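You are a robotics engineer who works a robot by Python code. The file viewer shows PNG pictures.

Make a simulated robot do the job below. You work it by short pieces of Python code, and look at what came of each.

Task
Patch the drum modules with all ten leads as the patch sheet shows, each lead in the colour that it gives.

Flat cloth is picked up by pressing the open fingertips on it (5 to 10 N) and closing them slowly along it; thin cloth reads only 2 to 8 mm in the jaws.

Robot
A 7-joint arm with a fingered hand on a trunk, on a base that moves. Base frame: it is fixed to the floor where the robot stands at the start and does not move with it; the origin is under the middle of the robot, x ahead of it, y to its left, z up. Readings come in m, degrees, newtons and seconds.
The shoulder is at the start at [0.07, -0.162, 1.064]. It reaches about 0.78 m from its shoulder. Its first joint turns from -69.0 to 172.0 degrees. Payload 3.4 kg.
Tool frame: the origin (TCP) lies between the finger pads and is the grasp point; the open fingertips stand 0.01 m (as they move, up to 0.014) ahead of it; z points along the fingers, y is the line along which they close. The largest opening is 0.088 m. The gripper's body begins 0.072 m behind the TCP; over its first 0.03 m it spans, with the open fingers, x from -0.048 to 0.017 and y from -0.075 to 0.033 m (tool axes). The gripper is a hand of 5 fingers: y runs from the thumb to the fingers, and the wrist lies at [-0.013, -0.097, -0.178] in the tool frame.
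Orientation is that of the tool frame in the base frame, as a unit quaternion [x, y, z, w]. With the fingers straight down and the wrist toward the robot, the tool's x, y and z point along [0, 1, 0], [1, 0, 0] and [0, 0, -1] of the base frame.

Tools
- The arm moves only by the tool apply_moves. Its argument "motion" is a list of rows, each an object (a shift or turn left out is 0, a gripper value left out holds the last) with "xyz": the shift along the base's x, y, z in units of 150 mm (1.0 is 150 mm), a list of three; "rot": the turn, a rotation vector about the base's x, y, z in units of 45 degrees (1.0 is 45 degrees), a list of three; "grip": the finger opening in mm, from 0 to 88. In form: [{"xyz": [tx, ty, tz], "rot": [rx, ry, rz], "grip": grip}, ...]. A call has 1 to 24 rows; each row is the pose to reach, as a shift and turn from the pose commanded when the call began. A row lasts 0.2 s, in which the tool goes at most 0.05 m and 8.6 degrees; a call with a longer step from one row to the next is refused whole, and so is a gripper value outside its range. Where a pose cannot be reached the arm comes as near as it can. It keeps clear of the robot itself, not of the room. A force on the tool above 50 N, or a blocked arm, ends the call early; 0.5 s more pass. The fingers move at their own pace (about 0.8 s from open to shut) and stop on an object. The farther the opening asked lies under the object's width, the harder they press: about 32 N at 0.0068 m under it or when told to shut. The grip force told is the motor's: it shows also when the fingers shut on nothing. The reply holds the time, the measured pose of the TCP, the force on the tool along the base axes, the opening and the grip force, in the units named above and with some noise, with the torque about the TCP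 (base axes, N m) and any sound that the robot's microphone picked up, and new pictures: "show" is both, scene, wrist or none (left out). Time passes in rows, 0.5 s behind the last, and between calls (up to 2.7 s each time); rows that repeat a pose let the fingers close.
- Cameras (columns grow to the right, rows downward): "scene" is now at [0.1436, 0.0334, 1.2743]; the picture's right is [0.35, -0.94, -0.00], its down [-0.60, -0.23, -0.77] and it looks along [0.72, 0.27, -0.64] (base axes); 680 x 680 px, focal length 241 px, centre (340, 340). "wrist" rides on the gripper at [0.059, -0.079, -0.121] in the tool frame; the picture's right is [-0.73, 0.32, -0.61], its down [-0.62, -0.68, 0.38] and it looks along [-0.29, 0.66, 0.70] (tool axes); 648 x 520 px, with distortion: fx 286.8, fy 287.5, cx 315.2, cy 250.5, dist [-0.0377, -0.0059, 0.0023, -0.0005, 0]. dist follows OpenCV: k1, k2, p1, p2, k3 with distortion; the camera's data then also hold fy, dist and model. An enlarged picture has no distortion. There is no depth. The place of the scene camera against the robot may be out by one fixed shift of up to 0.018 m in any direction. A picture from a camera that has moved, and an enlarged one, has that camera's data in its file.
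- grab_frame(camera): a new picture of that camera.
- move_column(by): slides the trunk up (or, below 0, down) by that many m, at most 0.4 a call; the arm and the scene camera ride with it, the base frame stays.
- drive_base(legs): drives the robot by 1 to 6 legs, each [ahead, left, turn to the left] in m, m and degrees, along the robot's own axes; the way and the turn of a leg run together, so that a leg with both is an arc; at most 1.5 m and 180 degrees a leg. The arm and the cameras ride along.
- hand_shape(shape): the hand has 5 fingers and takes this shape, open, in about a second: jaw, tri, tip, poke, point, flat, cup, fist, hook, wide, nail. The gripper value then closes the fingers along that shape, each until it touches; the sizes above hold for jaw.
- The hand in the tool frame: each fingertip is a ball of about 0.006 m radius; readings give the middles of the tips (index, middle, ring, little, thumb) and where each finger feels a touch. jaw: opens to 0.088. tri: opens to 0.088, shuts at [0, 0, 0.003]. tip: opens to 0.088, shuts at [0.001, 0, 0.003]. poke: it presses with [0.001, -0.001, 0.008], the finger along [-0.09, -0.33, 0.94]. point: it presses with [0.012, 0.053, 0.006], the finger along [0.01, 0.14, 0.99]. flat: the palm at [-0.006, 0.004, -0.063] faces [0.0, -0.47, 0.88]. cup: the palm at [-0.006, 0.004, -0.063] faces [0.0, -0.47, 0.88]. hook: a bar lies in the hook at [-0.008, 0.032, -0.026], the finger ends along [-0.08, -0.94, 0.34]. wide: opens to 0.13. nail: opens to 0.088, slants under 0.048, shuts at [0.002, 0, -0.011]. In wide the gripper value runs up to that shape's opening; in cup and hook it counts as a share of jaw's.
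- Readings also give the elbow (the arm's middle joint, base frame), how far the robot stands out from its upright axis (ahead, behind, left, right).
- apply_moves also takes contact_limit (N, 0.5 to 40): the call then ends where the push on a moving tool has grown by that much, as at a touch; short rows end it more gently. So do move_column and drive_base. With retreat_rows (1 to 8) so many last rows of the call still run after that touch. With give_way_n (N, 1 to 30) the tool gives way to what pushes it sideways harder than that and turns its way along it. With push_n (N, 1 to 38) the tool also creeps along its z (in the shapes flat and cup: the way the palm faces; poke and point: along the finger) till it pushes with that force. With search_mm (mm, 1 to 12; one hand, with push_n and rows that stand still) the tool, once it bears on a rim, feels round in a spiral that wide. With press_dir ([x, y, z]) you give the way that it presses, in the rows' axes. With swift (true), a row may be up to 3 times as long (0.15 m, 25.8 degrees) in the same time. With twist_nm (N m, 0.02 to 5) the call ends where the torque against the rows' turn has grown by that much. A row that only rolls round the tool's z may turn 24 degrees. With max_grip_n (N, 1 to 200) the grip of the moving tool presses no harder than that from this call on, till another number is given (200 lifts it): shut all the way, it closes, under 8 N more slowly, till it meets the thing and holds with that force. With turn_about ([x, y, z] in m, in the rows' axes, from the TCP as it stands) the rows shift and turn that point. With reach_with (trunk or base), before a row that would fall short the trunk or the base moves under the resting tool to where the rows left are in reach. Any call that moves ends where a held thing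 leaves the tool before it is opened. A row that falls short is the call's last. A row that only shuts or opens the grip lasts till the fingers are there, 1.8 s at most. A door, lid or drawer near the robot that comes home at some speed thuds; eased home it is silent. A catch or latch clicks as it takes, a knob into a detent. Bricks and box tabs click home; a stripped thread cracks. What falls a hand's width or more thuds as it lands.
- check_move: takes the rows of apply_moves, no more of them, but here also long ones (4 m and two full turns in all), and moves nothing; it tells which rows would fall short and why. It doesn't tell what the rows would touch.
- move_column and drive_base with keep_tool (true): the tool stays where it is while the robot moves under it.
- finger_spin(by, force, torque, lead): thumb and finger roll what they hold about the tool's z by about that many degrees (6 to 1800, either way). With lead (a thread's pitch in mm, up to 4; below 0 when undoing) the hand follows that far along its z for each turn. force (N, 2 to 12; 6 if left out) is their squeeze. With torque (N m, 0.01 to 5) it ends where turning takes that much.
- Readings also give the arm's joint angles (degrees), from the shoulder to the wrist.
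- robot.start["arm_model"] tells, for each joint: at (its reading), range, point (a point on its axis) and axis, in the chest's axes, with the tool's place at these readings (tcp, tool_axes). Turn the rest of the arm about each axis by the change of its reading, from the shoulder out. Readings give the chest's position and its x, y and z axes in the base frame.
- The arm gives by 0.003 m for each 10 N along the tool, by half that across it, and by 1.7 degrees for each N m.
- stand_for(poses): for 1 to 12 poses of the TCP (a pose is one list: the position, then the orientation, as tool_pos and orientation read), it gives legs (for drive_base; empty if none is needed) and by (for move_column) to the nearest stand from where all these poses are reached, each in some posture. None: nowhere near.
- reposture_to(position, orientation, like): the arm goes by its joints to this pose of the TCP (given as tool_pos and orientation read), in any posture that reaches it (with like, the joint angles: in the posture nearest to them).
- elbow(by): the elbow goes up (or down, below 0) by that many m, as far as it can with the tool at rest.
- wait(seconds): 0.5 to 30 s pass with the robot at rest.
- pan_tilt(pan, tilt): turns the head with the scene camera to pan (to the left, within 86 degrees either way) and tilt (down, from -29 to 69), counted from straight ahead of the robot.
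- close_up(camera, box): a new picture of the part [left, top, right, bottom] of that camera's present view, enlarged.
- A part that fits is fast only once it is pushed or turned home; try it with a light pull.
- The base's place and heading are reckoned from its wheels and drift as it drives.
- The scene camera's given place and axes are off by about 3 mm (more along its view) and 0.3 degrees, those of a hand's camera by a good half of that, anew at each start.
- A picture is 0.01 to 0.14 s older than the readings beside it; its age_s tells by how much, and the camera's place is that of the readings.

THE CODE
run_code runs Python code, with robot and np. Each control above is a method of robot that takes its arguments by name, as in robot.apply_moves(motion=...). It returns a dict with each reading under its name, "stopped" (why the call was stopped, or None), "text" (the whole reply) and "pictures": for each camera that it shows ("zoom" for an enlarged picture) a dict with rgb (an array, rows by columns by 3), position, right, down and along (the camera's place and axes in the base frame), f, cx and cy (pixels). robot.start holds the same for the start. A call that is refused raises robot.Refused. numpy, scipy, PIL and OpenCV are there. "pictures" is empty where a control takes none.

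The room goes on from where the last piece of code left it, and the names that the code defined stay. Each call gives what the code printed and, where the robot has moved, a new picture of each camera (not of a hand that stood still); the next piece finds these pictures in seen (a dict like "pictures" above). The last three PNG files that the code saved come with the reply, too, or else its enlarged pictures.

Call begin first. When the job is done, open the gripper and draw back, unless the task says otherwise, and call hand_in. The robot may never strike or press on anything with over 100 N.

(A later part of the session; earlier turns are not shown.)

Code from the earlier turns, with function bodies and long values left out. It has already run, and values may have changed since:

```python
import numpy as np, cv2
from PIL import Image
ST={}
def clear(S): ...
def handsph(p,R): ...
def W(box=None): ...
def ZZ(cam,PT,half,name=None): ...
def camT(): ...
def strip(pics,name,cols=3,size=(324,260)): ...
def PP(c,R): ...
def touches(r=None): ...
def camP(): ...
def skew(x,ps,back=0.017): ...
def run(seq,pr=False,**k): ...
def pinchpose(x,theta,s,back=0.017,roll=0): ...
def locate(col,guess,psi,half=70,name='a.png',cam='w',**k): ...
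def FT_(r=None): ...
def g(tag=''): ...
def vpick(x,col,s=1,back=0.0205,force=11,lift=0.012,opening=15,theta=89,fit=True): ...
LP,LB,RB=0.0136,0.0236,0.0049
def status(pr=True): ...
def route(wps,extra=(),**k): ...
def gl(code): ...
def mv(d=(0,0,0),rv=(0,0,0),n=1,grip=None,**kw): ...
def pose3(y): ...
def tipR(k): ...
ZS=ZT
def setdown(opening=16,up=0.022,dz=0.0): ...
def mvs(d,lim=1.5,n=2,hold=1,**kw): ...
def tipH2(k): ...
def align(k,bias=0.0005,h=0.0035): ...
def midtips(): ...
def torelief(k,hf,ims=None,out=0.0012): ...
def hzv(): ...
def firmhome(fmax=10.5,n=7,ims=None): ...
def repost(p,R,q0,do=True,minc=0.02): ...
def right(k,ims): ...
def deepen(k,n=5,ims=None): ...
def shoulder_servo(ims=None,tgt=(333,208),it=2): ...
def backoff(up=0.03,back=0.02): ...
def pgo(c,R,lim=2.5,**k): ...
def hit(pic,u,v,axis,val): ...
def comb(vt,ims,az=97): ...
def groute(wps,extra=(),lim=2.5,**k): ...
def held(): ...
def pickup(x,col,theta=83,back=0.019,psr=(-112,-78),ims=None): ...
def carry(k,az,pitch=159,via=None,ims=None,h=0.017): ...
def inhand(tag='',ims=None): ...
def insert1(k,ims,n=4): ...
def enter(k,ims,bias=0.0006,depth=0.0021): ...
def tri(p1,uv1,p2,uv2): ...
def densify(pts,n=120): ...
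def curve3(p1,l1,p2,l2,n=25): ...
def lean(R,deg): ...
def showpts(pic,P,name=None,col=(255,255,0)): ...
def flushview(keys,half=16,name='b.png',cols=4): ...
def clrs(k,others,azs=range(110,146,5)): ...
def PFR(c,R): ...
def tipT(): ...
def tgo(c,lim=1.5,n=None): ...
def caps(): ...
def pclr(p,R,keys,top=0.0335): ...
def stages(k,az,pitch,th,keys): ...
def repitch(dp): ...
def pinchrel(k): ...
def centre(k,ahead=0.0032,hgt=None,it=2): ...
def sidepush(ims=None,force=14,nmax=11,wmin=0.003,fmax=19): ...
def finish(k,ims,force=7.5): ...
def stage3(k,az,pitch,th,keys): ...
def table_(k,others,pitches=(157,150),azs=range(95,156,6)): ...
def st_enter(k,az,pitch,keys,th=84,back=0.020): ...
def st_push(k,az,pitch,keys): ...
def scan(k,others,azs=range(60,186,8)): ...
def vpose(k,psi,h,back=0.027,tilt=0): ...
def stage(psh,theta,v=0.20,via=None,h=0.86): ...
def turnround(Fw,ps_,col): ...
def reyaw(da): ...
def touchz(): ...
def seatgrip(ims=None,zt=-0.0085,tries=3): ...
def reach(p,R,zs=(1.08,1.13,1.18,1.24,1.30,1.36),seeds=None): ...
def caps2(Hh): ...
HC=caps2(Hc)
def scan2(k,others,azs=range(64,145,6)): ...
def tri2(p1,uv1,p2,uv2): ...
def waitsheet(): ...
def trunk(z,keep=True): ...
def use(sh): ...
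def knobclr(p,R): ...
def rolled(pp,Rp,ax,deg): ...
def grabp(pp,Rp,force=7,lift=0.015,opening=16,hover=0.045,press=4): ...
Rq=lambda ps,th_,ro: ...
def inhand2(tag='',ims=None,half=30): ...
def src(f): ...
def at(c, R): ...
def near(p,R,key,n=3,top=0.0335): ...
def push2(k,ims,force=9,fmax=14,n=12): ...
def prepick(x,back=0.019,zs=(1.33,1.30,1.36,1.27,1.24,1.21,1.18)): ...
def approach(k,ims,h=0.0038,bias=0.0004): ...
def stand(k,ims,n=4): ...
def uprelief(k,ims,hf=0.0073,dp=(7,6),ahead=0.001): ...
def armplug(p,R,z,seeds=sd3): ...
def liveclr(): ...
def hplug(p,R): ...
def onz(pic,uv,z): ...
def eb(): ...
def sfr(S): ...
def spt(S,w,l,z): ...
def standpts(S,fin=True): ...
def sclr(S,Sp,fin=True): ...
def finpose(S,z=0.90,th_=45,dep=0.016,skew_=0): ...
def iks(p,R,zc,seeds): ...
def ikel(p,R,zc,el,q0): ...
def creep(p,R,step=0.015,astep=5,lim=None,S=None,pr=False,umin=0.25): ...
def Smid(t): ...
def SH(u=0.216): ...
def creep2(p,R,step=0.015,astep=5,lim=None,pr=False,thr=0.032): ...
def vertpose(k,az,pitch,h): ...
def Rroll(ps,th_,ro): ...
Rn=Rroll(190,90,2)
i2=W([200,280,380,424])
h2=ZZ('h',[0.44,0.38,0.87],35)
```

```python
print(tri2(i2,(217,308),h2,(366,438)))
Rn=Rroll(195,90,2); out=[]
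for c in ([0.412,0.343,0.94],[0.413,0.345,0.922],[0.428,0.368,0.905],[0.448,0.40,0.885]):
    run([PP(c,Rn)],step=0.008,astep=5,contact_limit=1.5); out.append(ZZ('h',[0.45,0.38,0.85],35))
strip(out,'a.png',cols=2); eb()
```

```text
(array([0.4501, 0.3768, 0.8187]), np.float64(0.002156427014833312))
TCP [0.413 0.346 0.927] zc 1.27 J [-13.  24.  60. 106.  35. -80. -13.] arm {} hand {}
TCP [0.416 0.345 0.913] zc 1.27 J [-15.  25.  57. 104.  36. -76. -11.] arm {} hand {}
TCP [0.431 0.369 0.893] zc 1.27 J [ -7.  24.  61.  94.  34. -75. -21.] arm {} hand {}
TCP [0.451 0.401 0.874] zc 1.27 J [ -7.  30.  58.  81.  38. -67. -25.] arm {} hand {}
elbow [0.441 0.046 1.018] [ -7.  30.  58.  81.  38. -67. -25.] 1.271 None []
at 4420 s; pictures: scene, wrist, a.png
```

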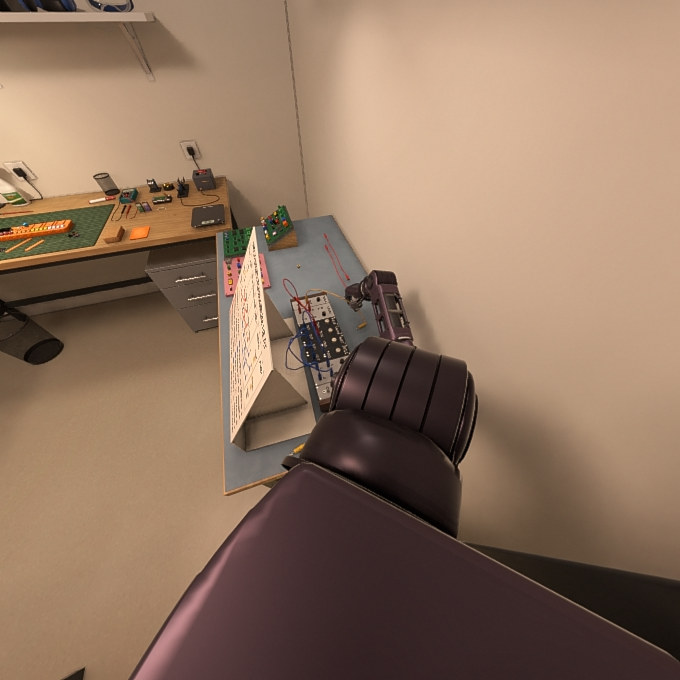

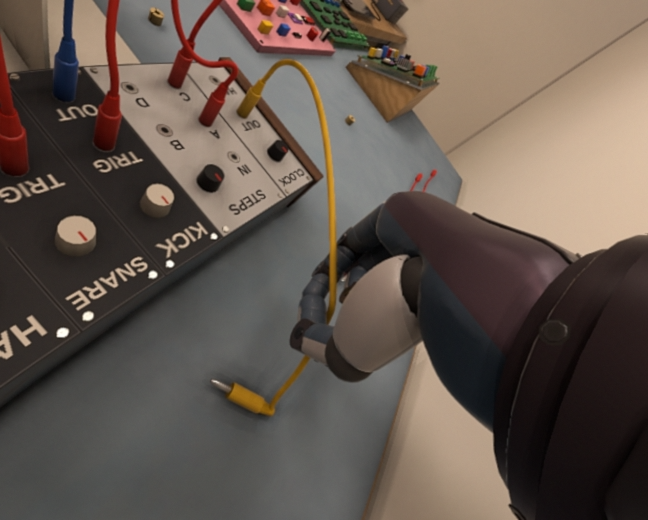

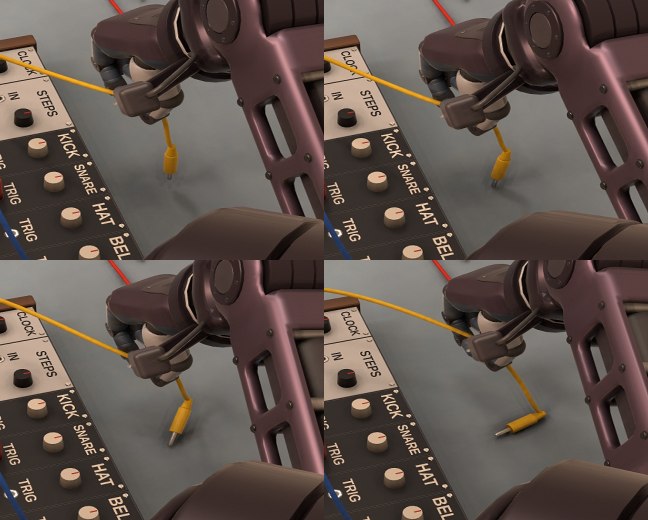

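```python
out=[]
for c in ([0.475,0.43,0.865],[0.495,0.445,0.843]):
    route([PP(c,Rn)],step=0.008,astep=5,contact_limit=1.5); out.append(ZZ('h',[0.47,0.41,0.83],35)); print(FT_().round(1))
strip(out,'a.png',cols=2); eb()
```

```text
plan2 ['.'] margin 0.066 t 0.4
TCP [0.476 0.434 0.852] zc 1.27 J [ -2.  37.  57.  63.  41. -60. -33.] arm {} hand {}
[0.2 0.6 0.6]
plan2 ['.'] margin 0.046 t 1.2
TCP [0.496 0.447 0.832] zc 1.27 J [  2.  42.  57.  46.  46. -54. -44.] arm {'wall': 0.046} hand {}
[-1.   0.5  0.1]
elbow [0.442 0.107 1.061] [  2.  42.  57.  46.  46. -54. -44.] 1.271 None []
at 4427 s; pictures: scene, wrist, a.png
```

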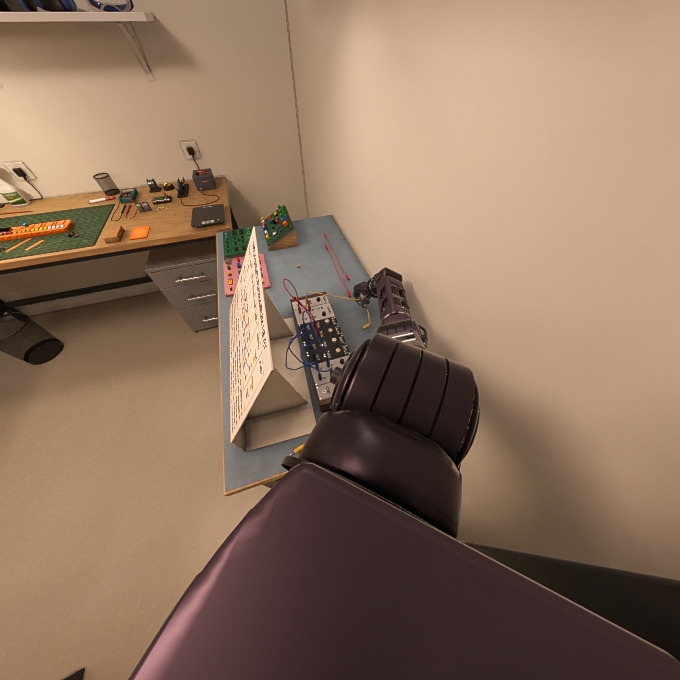

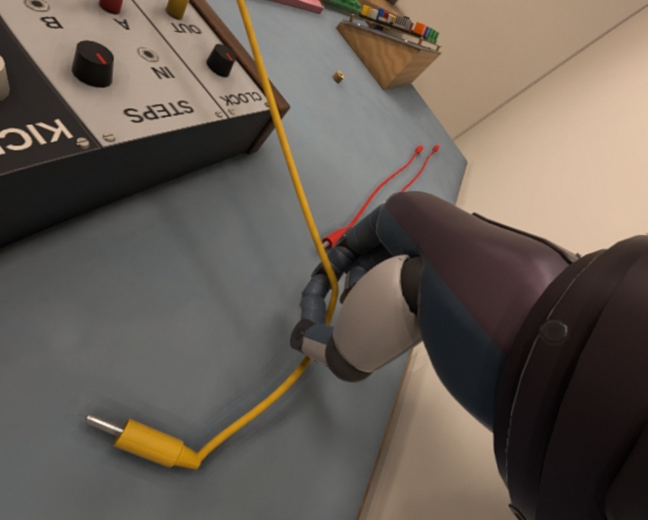

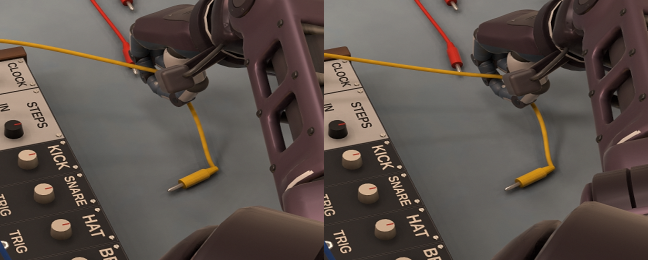

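```python
r=mv(grip=24,n=4,max_grip_n=5); r=mv([0.004,0,0.02],n=3,contact_limit=1.5); r=mv([0,0,0.025],n=3,contact_limit=1.5); eb()
route([PP([0.485,0.42,0.885],Rn)],step=0.015,contact_limit=1.5)
X,q=locate('y',(0.458,0.362),195)
```

```text
elbow [0.457 0.099 1.06 ] [ -2.  43.  58.  57.  45. -61. -36.] 1.271 None []
plan2 ['.'] margin 0.056 t 0.7
TCP [0.484 0.42  0.876] zc 1.27 J [ -6.  37.  60.  70.  42. -64. -30.] arm {} hand {}
code35:40: RuntimeWarning: invalid value encountered in scalar divide
  x=best[1]; return x,-best[0]/(sil(pic,*tabpose(x)).sum()/255)
plug [  0.4584   0.4094 284.5794] fit nan 2
at 4436 s; pictures: scene, wrist, a.png
```

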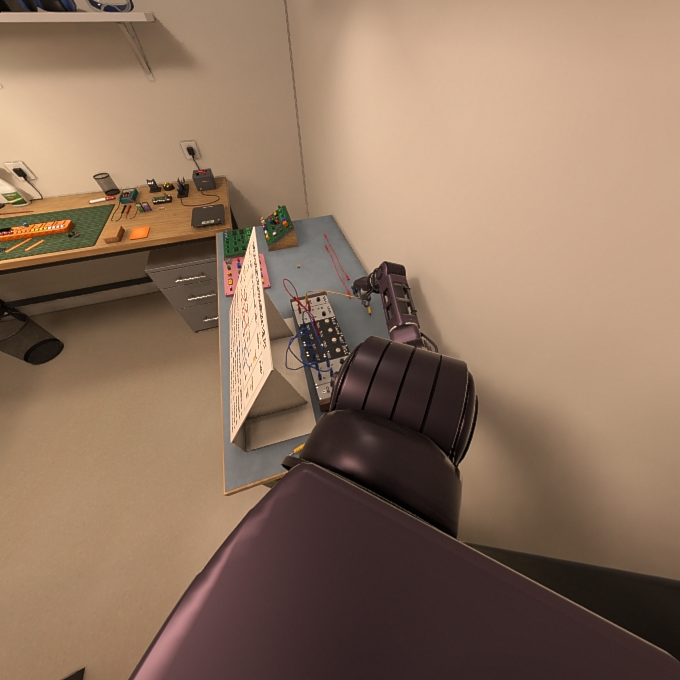

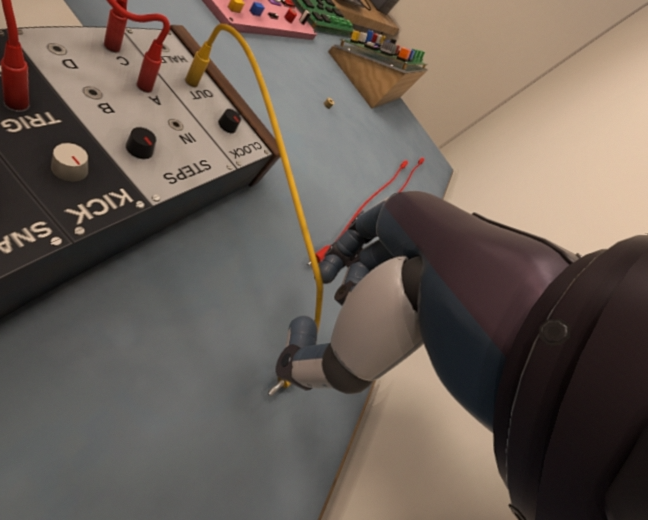

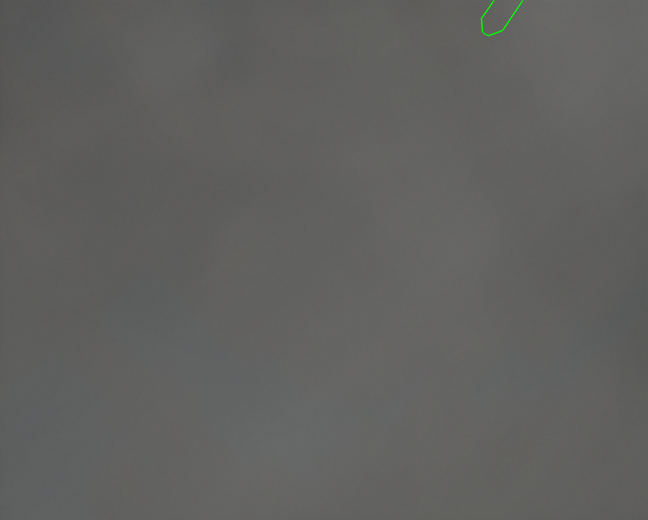

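```python
h2=ZZ('h',[0.48,0.42,0.85],30); i2=W([220,290,380,418]); Image.fromarray(h2['rgb']).save('a.png'); Image.fromarray(i2['rgb']).save('b.png'); print(camP())
```

```text
[0.483  0.4211 0.8868]
at 4436 s; pictures: a.png, b.png
```

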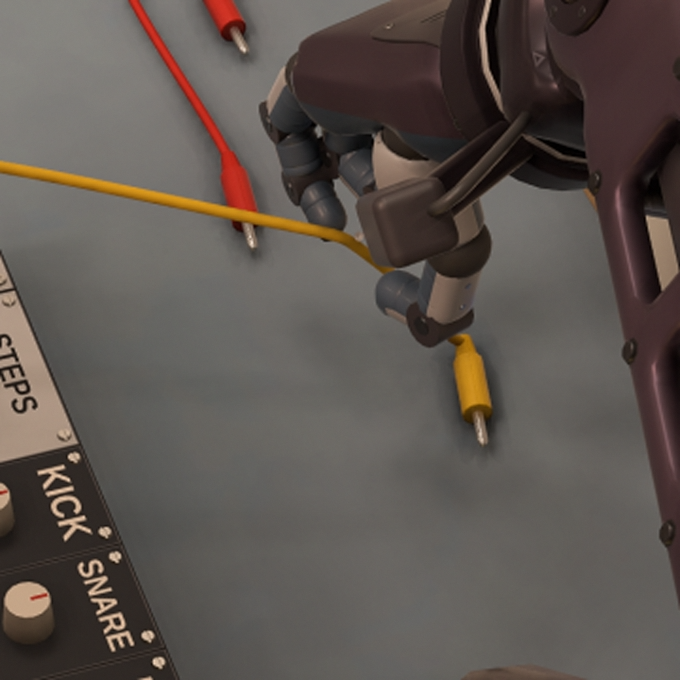

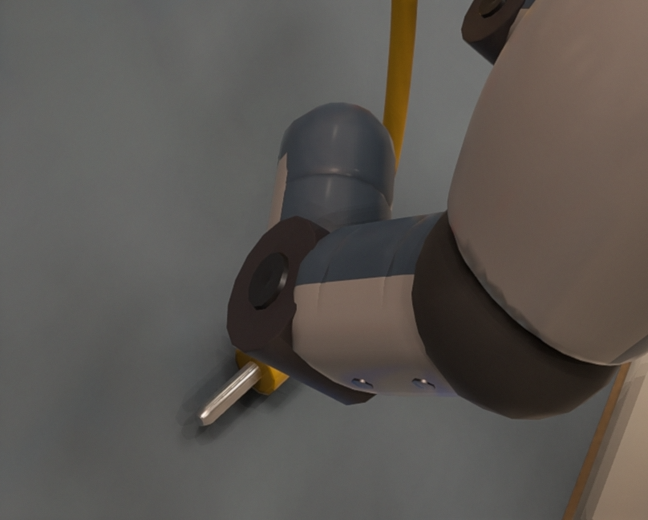

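```python
print(tri2(i2,(203,420),h2,(482,443))); print(onz(h2,(477,408),ZS+RB),onz(h2,(463,340),ZS+0.006))
w0=robot.grab_frame(camera='wrist')['pictures']['wrist']; w1=W([270,210,370,330]); Image.fromarray(w1['rgb']).save('a.png')
pc,Rc=camT(); print([ (pc+Rc.apply(np.array(f))).round(3) for f in ST['r']['fingertips']], touches())
```

```text
(array([0.5258, 0.4068, 0.8025]), np.float64(0.0009003536307107709))
[0.5283 0.4194 0.8049] [0.5346 0.4483 0.806 ]
[array([0.478, 0.44 , 0.887]), array([0.493, 0.419, 0.916]), array([0.507, 0.421, 0.921]), array([0.515, 0.421, 0.928]), array([0.487, 0.403, 0.886])] none
at 4436 s; pictures: a.png
```

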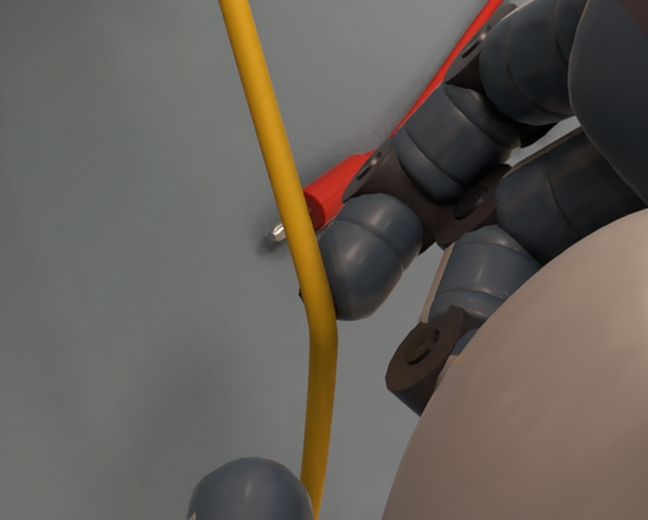

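```python
r=mv([-0.002,0,-0.008],n=3,contact_limit=1.5); r=mv(grip=0,n=6,max_grip_n=4); g('4N')
z2=W([250,220,400,340]); 
run([PP([0.465,0.41,0.92],Rn),PP([0.44,0.39,0.95],Rn)],step=0.01,astep=5,contact_limit=1.5); eb(); print(FT_().round(1))
h2=ZZ('h',[0.46,0.40,0.87],35); i2=W([200,280,380,424]); strip([z2,h2,i2],'a.png')
```

```text
4N w 0.1 N 4.3 Fz -0.3 tips [ 2.3  3.3 -9.4] [ 0.7 -5.2 -9.9] t None None
TCP [0.444 0.392 0.939] zc 1.27 J [ -4.  30.  63.  93.  34. -81. -22.] arm {} hand {}
elbow [0.431 0.056 1.015] [ -4.  30.  63.  93.  34. -81. -22.] 1.272 None []
[ 0.1 -0.4 -0.5]
at 4447 s; pictures: scene, wrist, a.png
```

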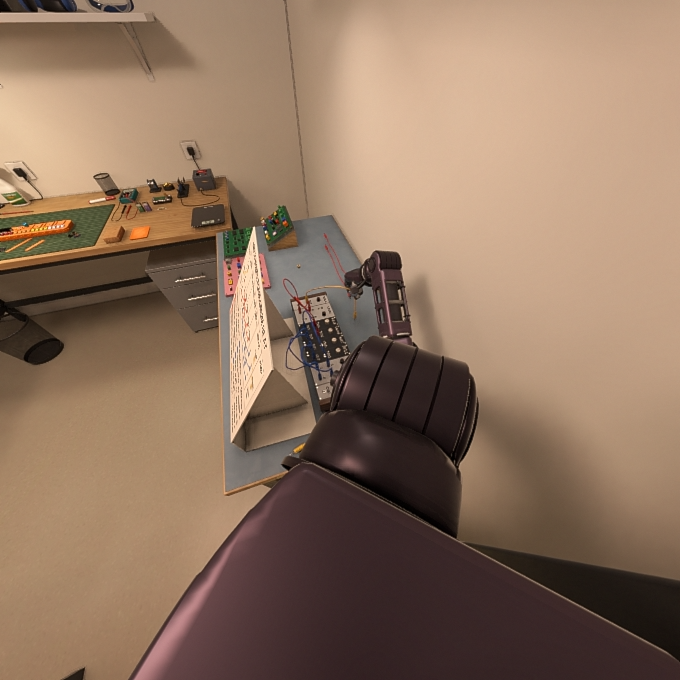

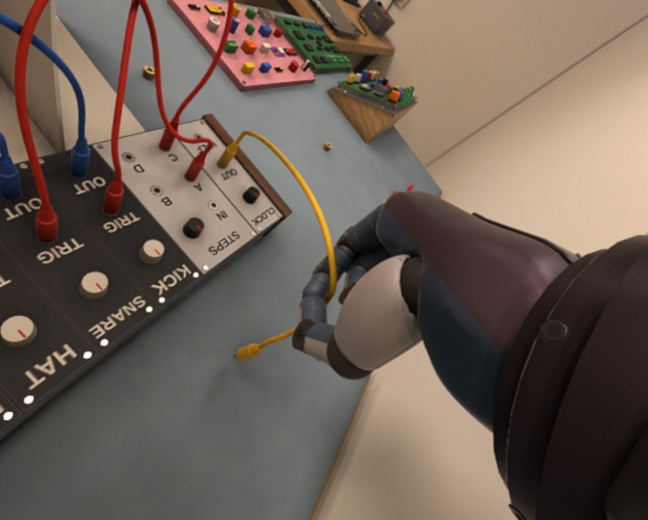

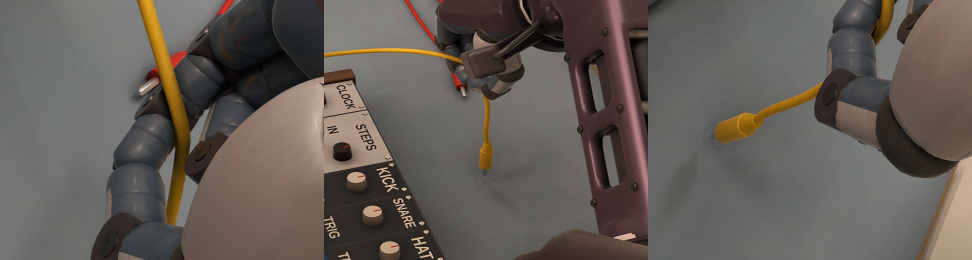

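```python
run([PP([0.438,0.385,0.962],Rn),PP([0.425,0.335,0.958],Rn)],step=0.01,astep=5,contact_limit=1.5); eb(); print(FT_().round(1),camP())
i2=W([180,280,360,424]); h2=ZZ('h',[0.44,0.35,0.86],35); Image.fromarray(i2['rgb']).save('a.png'); Image.fromarray(h2['rgb']).save('b.png')
```

```text
HALT
t 4454.8 pos [0.7727, 0.2612, 0.947] q [-0.18, 0.984, 0.013, -0.004] F [-1.6, 1.0, -1.6] T [-0.04, -0.03, -0.01] grip 0.0001 3.8 stop stopped in row 2: the force on the tool changed by as much as was asked; the commanded pose now lies on the row's line, as far along as the tool got J [-19.4, 28.3, 60.3, 108.2, 40.9, -79.9, -7.6]
  EXTRA ["joints allow a turn about the tool's z of: [30.0, -120.0]", 'stops so far: 2, the hardest at 54 N', "stopped in row 2: the force on the tool changed by as much as was asked; the commanded pose now lies on the row's line, as far along as the tool got"]
TCP [0.426 0.34  0.947] zc 1.27 J [-19.  28.  60. 108.  41. -80.  -8.] arm {} hand {}
Traceback (most recent call last):
  File "code641", line 1, in <module>
    run([PP([0.438,0.385,0.962],Rn),PP([0.425,0.335,0.958],Rn)],step=0.01,astep=5,contact_limit=1.5); eb(); print(FT_().round(1),camP())
    ~~~^^^^^^^^^^^^^^^^^^^^^^^^^^^^^^^^^^^^^^^^^^^^^^^^^^^^^^^^^^^^^^^^^^^^^^^^^^^^^^^^^^^^^^^^^^^^^
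  File "code112", line 30, in run
    else: goT(p,R,**k)
          ~~~^^^^^^^^^
RuntimeError: halt
at 4455 s; pictures: scene, wrist
```

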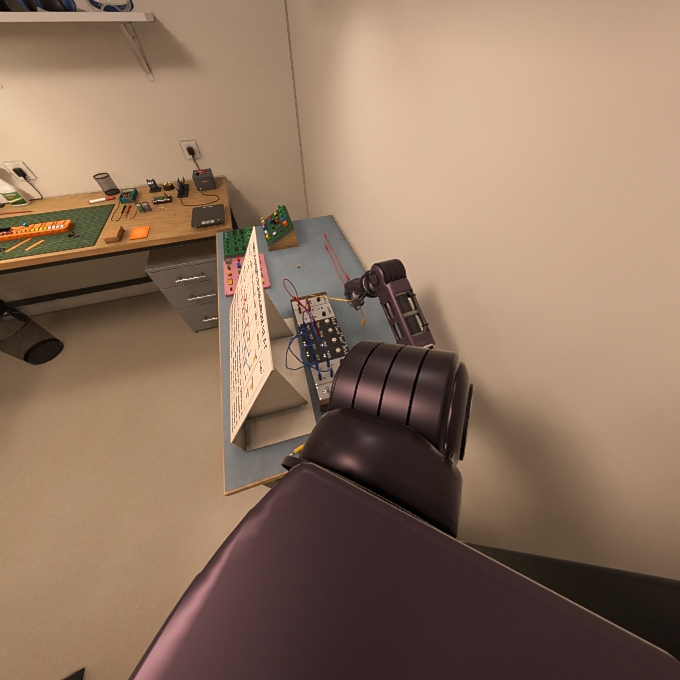

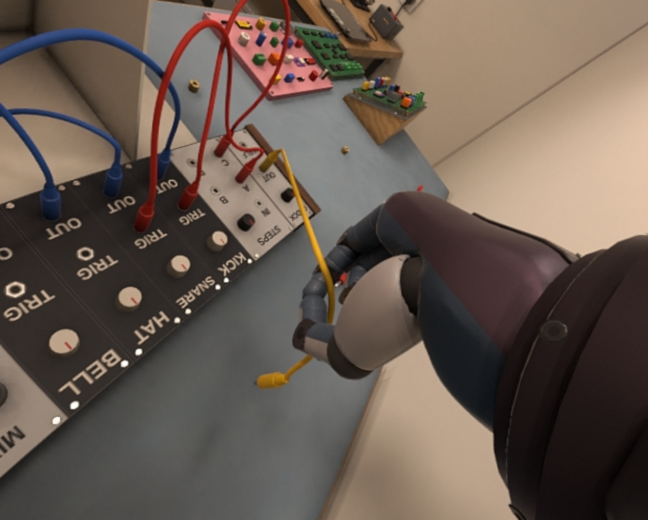

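```python
r=mv([-0.012,0.008,-0.008],n=3); print(FT_().round(1),camP())
i2=W([180,290,360,434]); h2=ZZ('h',[0.45,0.35,0.86],35); Image.fromarray(i2['rgb']).save('a.png'); Image.fromarray(h2['rgb']).save('b.png')
```

```text
[ 0.2 -0.6  0.8] [0.4156 0.3458 0.9514]
at 4458 s; pictures: scene, wrist, a.png, b.png
```

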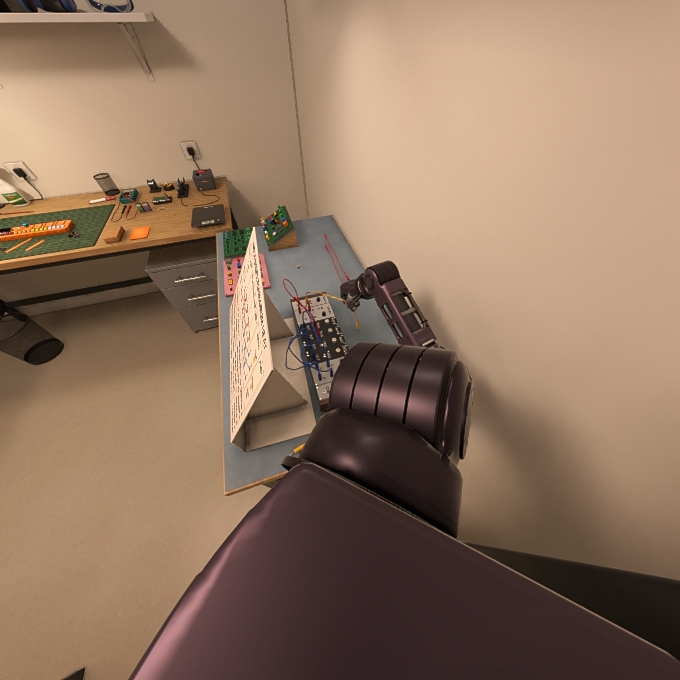

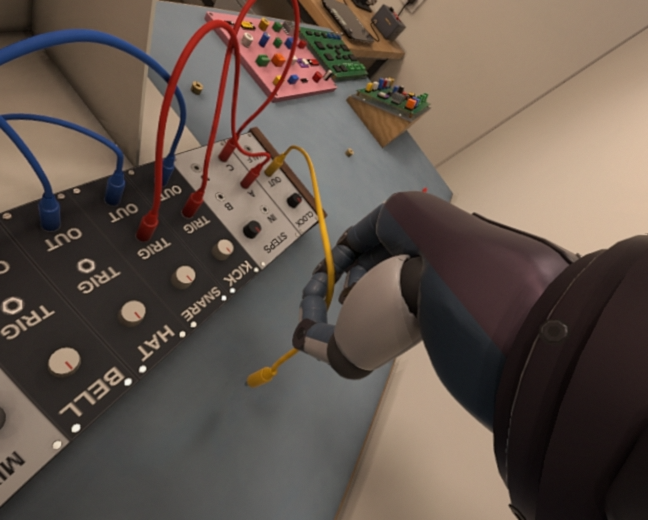

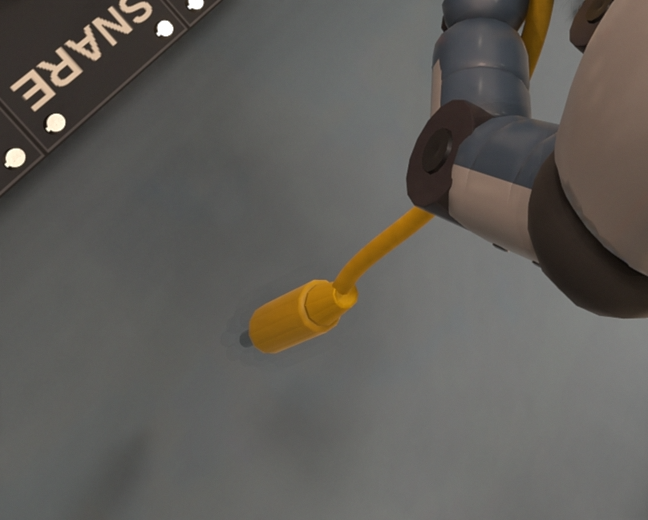

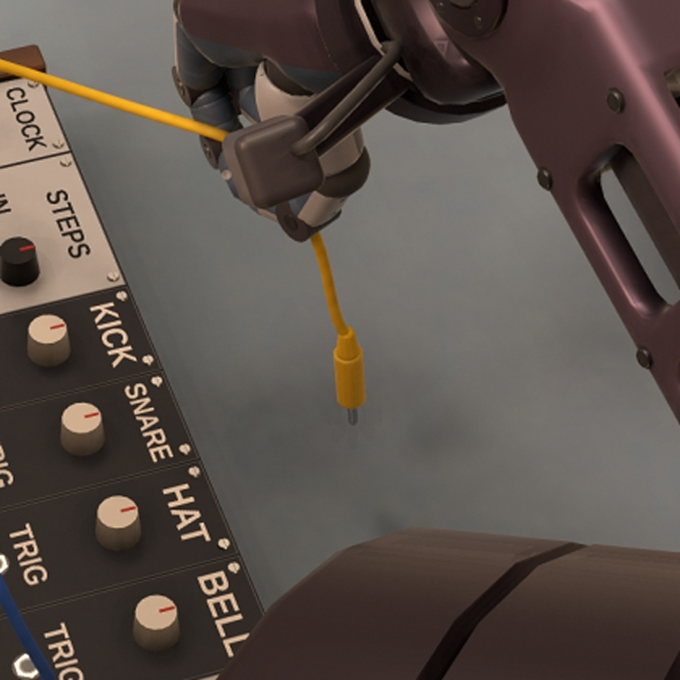

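```python
print(tri2(i2,(243,340),h2,(352,423))); out=[]
for c in ([0.407,0.346,0.926],[0.410,0.375,0.912],[0.422,0.405,0.892],[0.445,0.43,0.868]):
    run([PP(c,Rn)],step=0.008,astep=5,contact_limit=2); out.append(ZZ('h',[0.45,0.37,0.84],35))
strip(out,'a.png',cols=2); eb()
```

```text
(array([0.4524, 0.3374, 0.8293]), np.float64(0.002455839998284798))
TCP [0.41  0.347 0.914] zc 1.27 J [-16.  25.  56. 105.  36. -75.  -9.] arm {} hand {}
TCP [0.411 0.377 0.902] zc 1.27 J [-15.  30.  52.  96.  38. -69.  -8.] arm {} hand {}
TCP [0.424 0.407 0.882] zc 1.27 J [-11.  34.  50.  84.  40. -64. -14.] arm {} hand {}
TCP [0.448 0.43  0.857] zc 1.27 J [ -8.  38.  48.  69.  43. -56. -21.] arm {} hand {}
elbow [0.456 0.071 1.041] [ -8.  38.  48.  69.  43. -56. -21.] 1.272 None []
at 4471 s; pictures: scene, wrist, a.png
```

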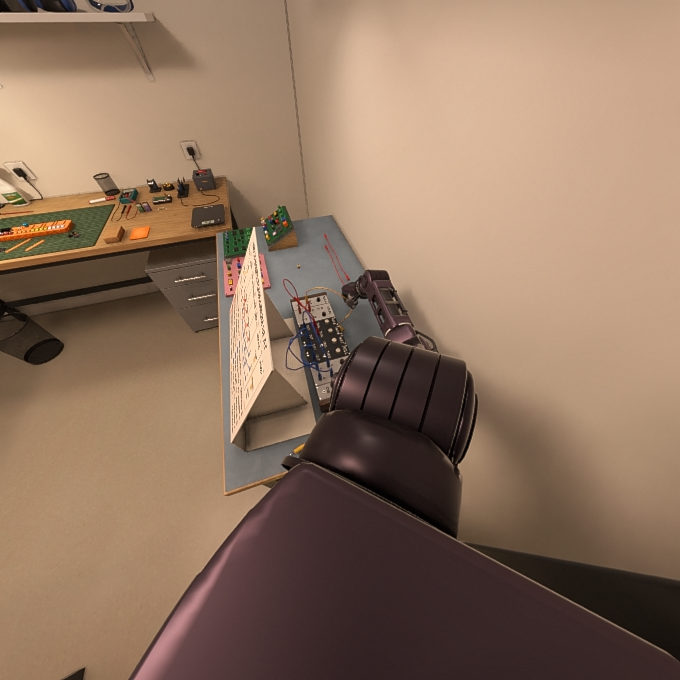

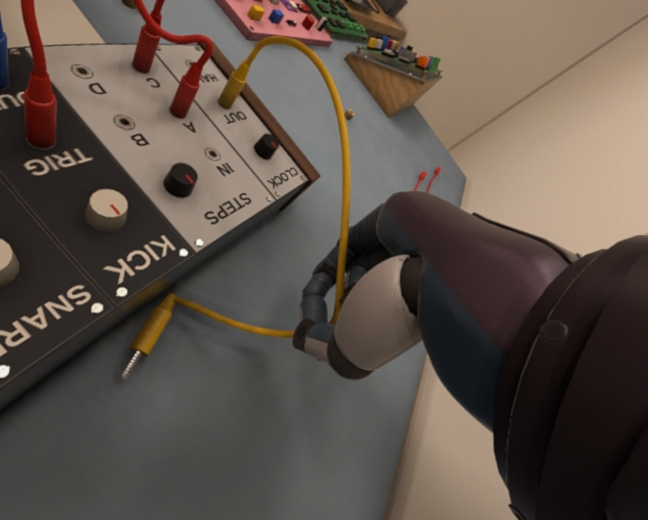

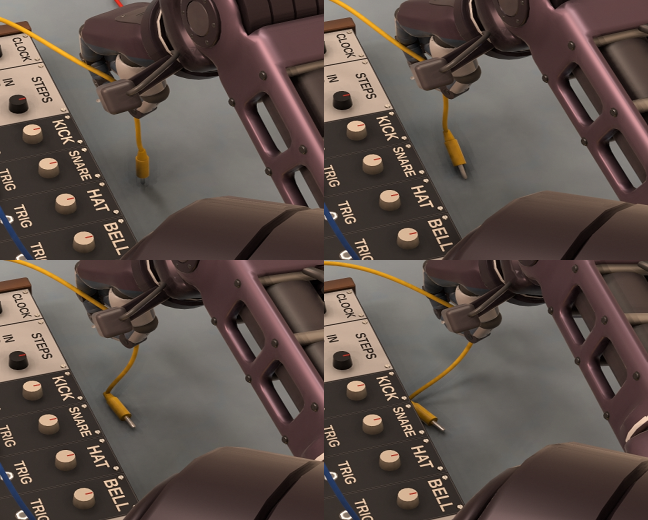

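```python
out=[]
for c in ([0.47,0.43,0.862],[0.49,0.43,0.855],[0.503,0.44,0.848]):
    run([PP(c,Rn)],step=0.008,astep=5,contact_limit=2); out.append(ZZ('h',[0.46,0.39,0.83],35))
strip(out,'a.png',cols=3); eb(); print(FT_().round(1))
```

```text
TCP [0.473 0.432 0.85 ] zc 1.27 J [ -8.  40.  50.  62.  48. -55. -28.] arm {} hand {}
TCP [0.491 0.431 0.843] zc 1.27 J [  1.  36.  63.  58.  38. -60. -41.] arm {} hand {}
TCP [0.508 0.442 0.838] zc 1.27 J [  4.  41.  63.  48.  41. -57. -47.] arm {'wall': 0.036} hand {}
elbow [0.434 0.107 1.055] [  4.  41.  63.  48.  41. -57. -47.] 1.272 None []
[-0.7  0.2 -0.1]
at 4480 s; pictures: scene, wrist, a.png
```

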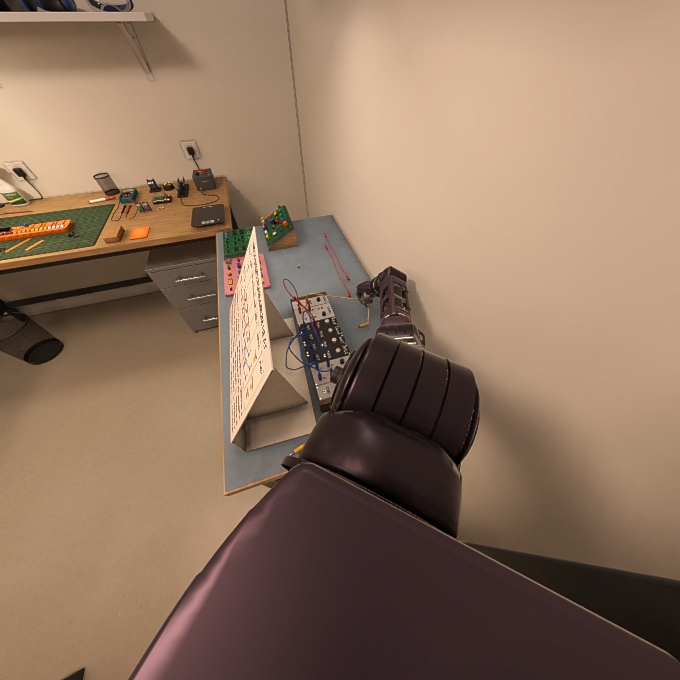

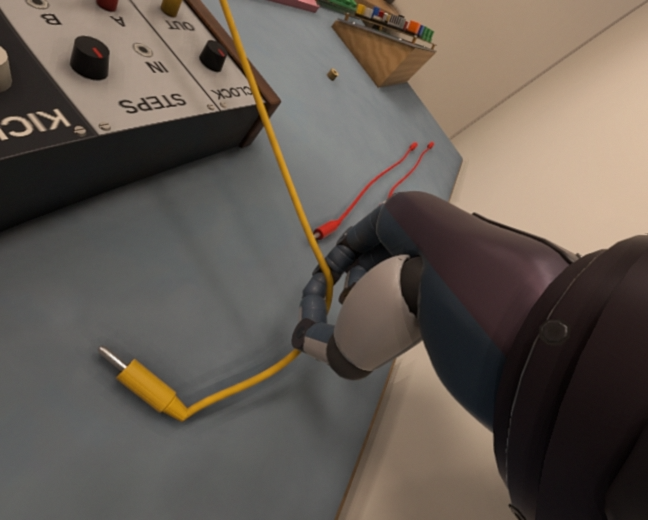

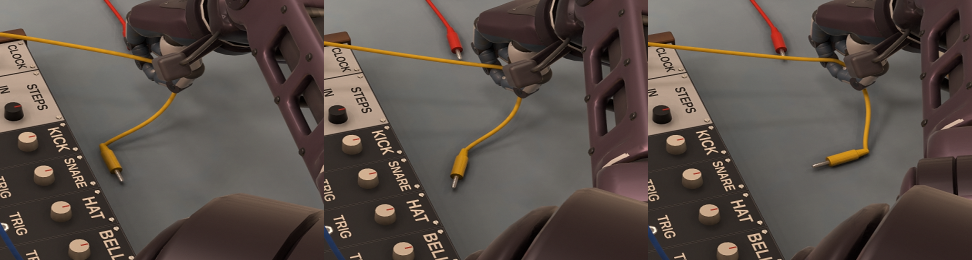

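```python
out=[]
run([PP([0.488,0.435,0.853],Rn)],step=0.008,astep=5,contact_limit=2); out.append(ZZ('h',[0.46,0.39,0.83],35))
r=mv(grip=55,n=6,max_grip_n=5); out.append(ZZ('h',[0.46,0.39,0.83],35))
r=mv([0,0.006,0.035],n=4,contact_limit=1.5); out.append(ZZ('h',[0.46,0.39,0.83],35))
r=mv([0,0.0,0.03],n=4,contact_limit=1.5); out.append(ZZ('h',[0.46,0.39,0.83],35)); eb()
strip(out,'a.png',cols=2)
```

```text
TCP [0.489 0.436 0.843] zc 1.27 J [  2.  37.  62.  57.  38. -60. -41.] arm {} hand {}
elbow [0.436 0.096 1.048] [  2.  39.  64.  68.  36. -71. -34.] 1.272 None []
at 4488 s; pictures: scene, wrist, a.png
```

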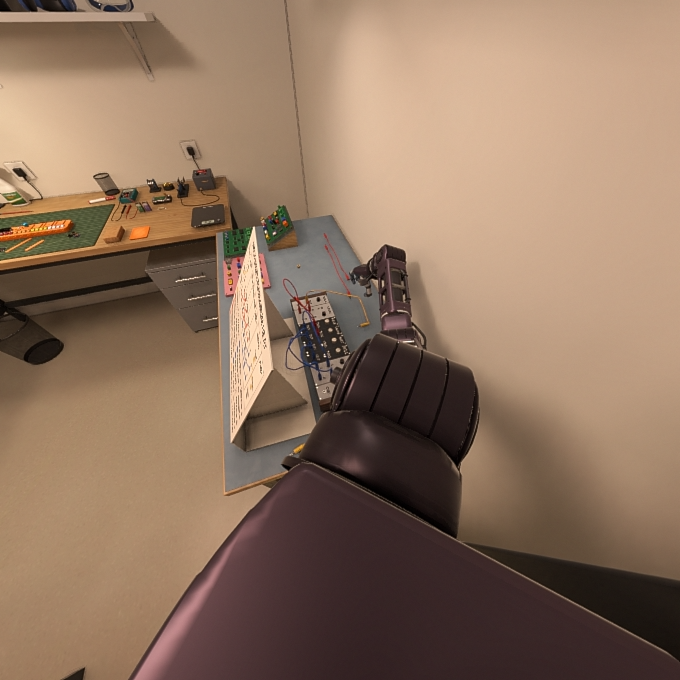

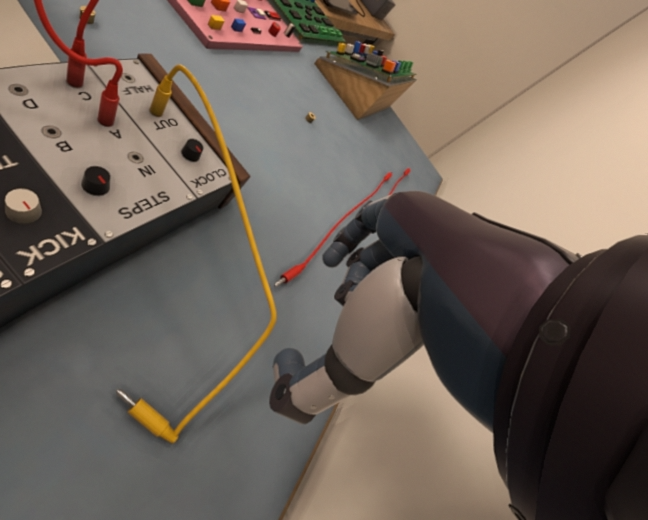

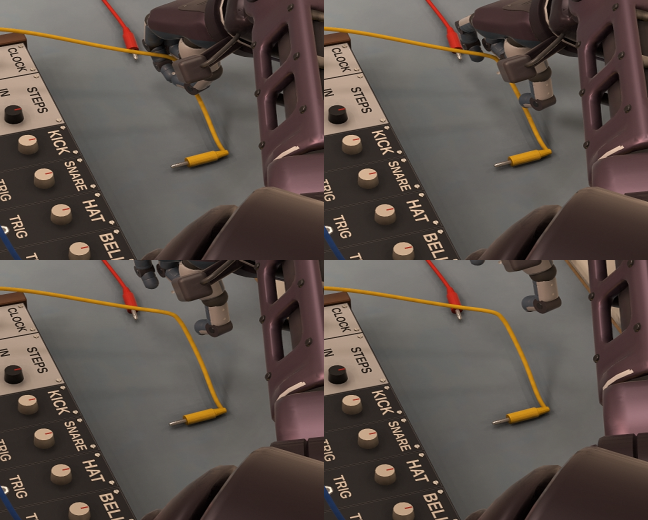

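```python
X,q=locate('y',(0.458,0.355),182)
wz=ZZ('w',[0.46,0.42,0.84],135); hz_=ZZ('h',[0.44,0.42,0.84],40); Image.fromarray(wz['rgb']).save('b.png'); Image.fromarray(hz_['rgb']).save('c.png')
```

```text
plug [  0.476   0.375 185.059] fit 0.92 179
at 4492 s; pictures: a.png, b.png, c.png
```

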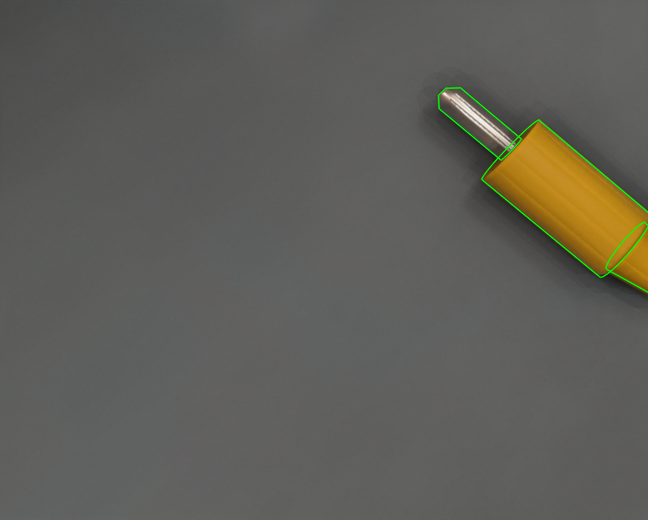

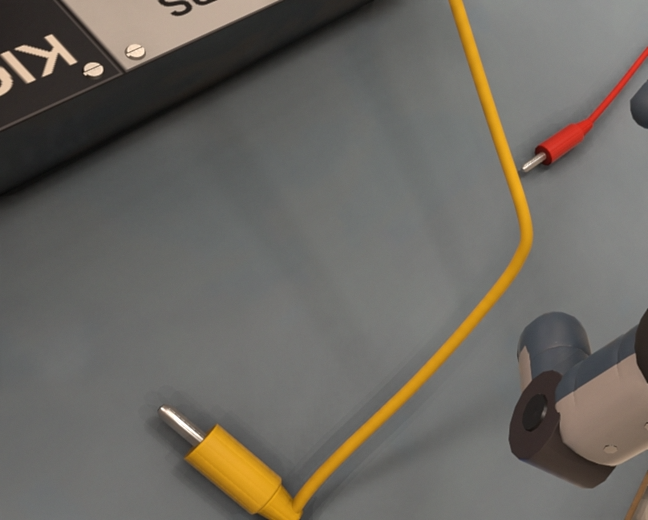

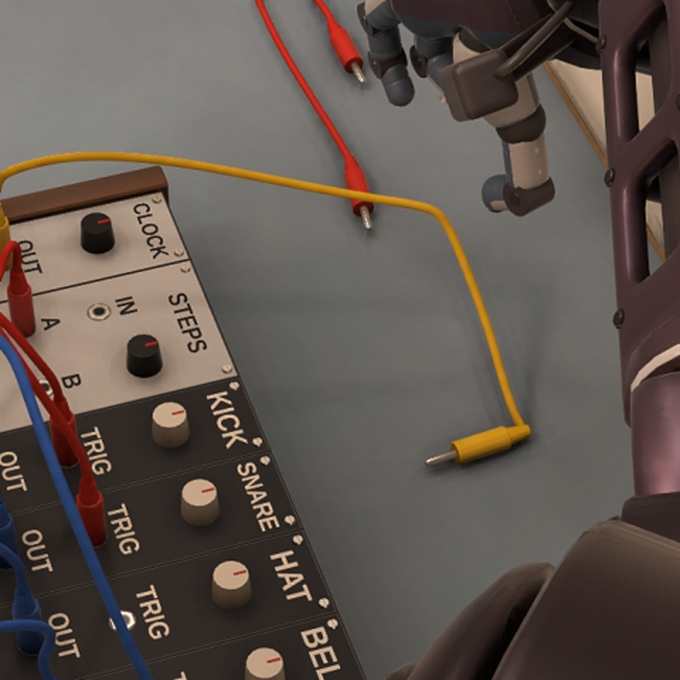

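```python
X,q=locate('y',X[:2],X[2])
l1=[(455,0),(490,110),(520,200),(527,240),(505,280),(440,355),(380,415),(325,470),(297,510)]
l2=[(100,156),(200,167),(300,185),(400,203),(437,212),(460,255),(482,310),(500,370),(512,410),(523,428)]
CV=curve3(wz,l1,hz_,l2,n=20); print(CV.round(3))
for ps in (175,185,195):
    xs=skew(X,ps,0.019); pp,Rp=pinchpose(xs,83,1,back=0.019); S_=np.c_[Rp.apply(HC[:,:3])+pp,HC[:,3]]
    print(ps,[round(float((np.linalg.norm(S_[:,:3]-c[:3],axis=1)-S_[:,3]).min())*1000) for c in CV], clear(handsph(pp,Rp))['wall'])
```

```text
plug [  0.4758   0.3768 186.4688] fit 0.9 196
[[0.425 0.472 0.885 0.131]
 [0.434 0.469 0.883 0.066]
 [0.442 0.467 0.879 0.012]
 [0.45  0.466 0.876 0.035]
 [0.459 0.464 0.873 0.022]
 [0.467 0.462 0.87  0.104]
 [0.476 0.459 0.869 0.341]
 [0.485 0.455 0.869 0.118]
 [0.493 0.452 0.863 0.053]
 [0.497 0.449 0.853 0.15 ]
 [0.501 0.444 0.841 0.045]
 [0.503 0.438 0.834 0.137]
 [0.503 0.429 0.832 0.001]
 [0.503 0.421 0.83  0.067]
 [0.504 0.414 0.824 0.068]
 [0.506 0.409 0.814 0.014]
 [0.508 0.403 0.802 0.057]
 [0.508 0.396 0.798 0.085]
 [0.509 0.388 0.798 0.137]
 [0.508 0.381 0.803 1.376]]
175 [93, 84, 77, 69, 62, 55, 48, 41, 36, 29, 22, 14, 6, -2, -3, 1, 5, 9, 9, 8] 0.049
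185 [89, 81, 73, 66, 59, 53, 46, 40, 35, 29, 23, 16, 8, 2, 2, -1, 5, 10, 10, 9] 0.032
195 [86, 77, 70, 63, 57, 51, 45, 40, 36, 30, 26, 19, 13, 8, 8, 0, 7, 11, 12, 10] 0.016
at 4494 s; pictures: a.png
```

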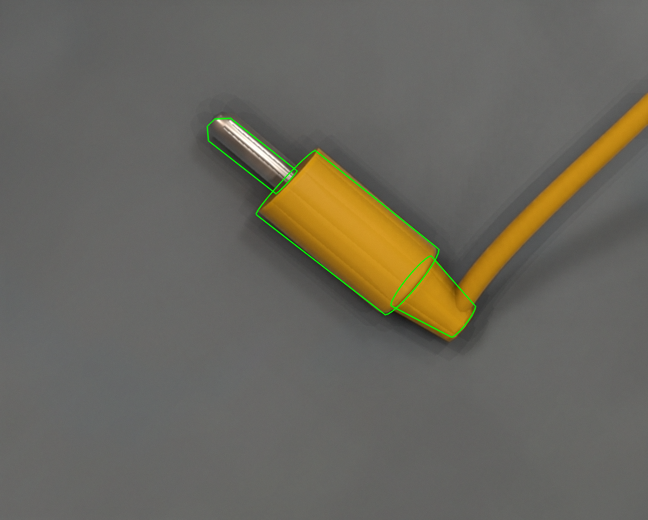

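```python
mv(grip=16,n=4,max_grip_n=5)
xs=skew(X,187,0.019); pp,Rp=pinchpose(xs,83,1,back=0.019)
route([(pp+[0,-0.005,0.085],Rp),(pp+[0,0,0.028],Rp)],extra=[(pp-[0,0,0.004],Rp)],step=0.015,contact_limit=2); eb()
X2,q=locate('y',X[:2],X[2],name='b.png')
```

```text
plan2 ['.', '.'] margin 0.041 t 2.6
TCP [0.496 0.379 0.823] zc 1.27 J [ -7.  30.  66.  67.  42. -63. -30.] arm {'wall': 0.041} hand {}
elbow [0.44  0.045 1.018] [ -7.  30.  66.  67.  42. -63. -30.] 1.272 None []
plug [  0.4738   0.3837 184.9058] fit 0.42 200
at 4509 s; pictures: scene, wrist, b.png
```

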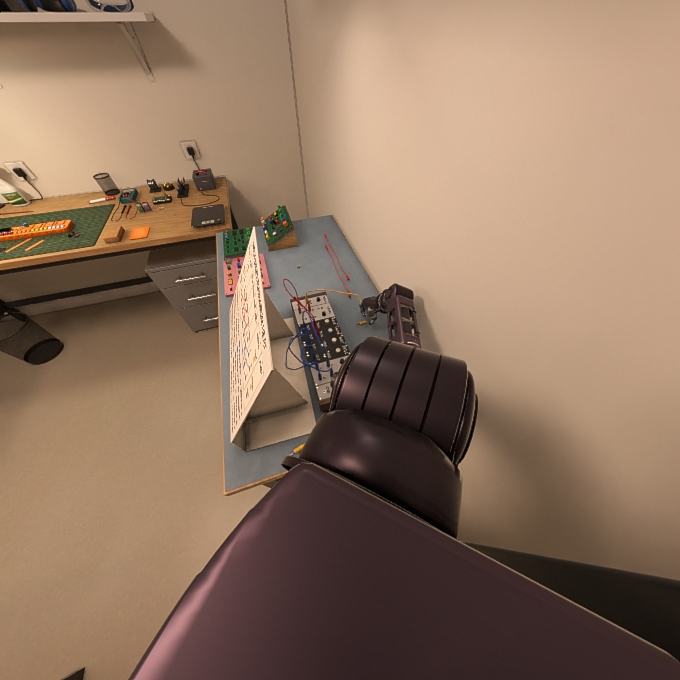

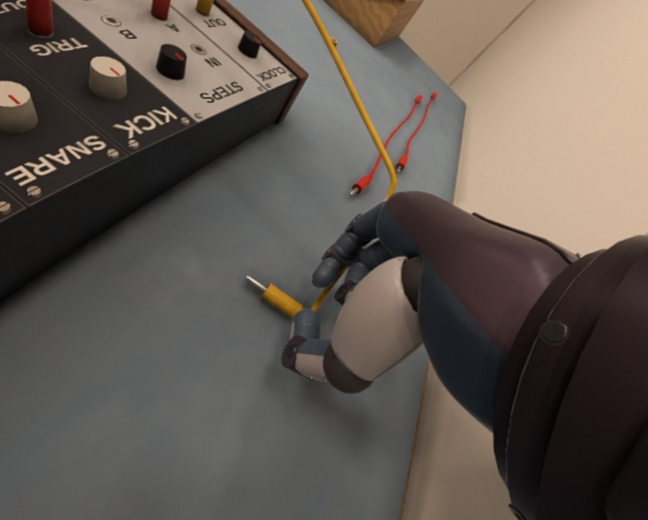

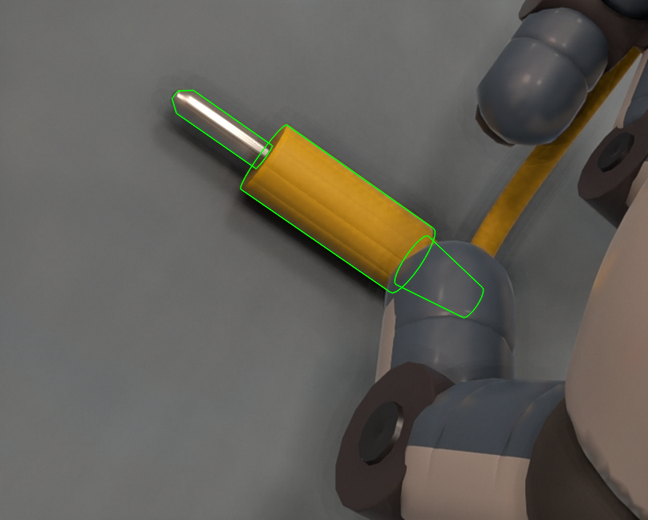

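```python
X3,q=locate('y',X2[:2],X2[2],name=None)
xs=skew(X3,186,0.019)
vpick(xs,'y',back=0.019,force=6,theta=83); eb(); status()
```

```text
plug [  0.4738   0.3837 184.9009] fit 0.43 200
TCP [0.492 0.387 0.822] zc 1.27 J [ -6.  30.  66.  66.  41. -61. -30.] arm {'wall': 0.045} hand {}
down: err mm [-0.4 -0.6  0.2] F [0.3, -0.3, 2.8]
lift w 5.3 N 6.2 Fz 0.2 tips [  2.9   6.7 -10.9] [  1.9 -10.6 -12. ] t [  3.2   3.6 -10.4] [  1.7  -6.9 -10.9]
in hand [-80.8  -2.6  18.7  -3.2  -1. ] off [-0.6  0.4  3.7] 172
elbow [0.439 0.05  1.017] [ -5.  30.  65.  62.  42. -59. -32.] 1.271 None []
TCP [0.494 0.384 0.804] zc 1.27 J [ -5.  30.  65.  62.  42. -59. -32.] arm {'wall': 0.044} hand {'table': 0.008}
at 4519 s; pictures: scene, wrist, pick.png
```

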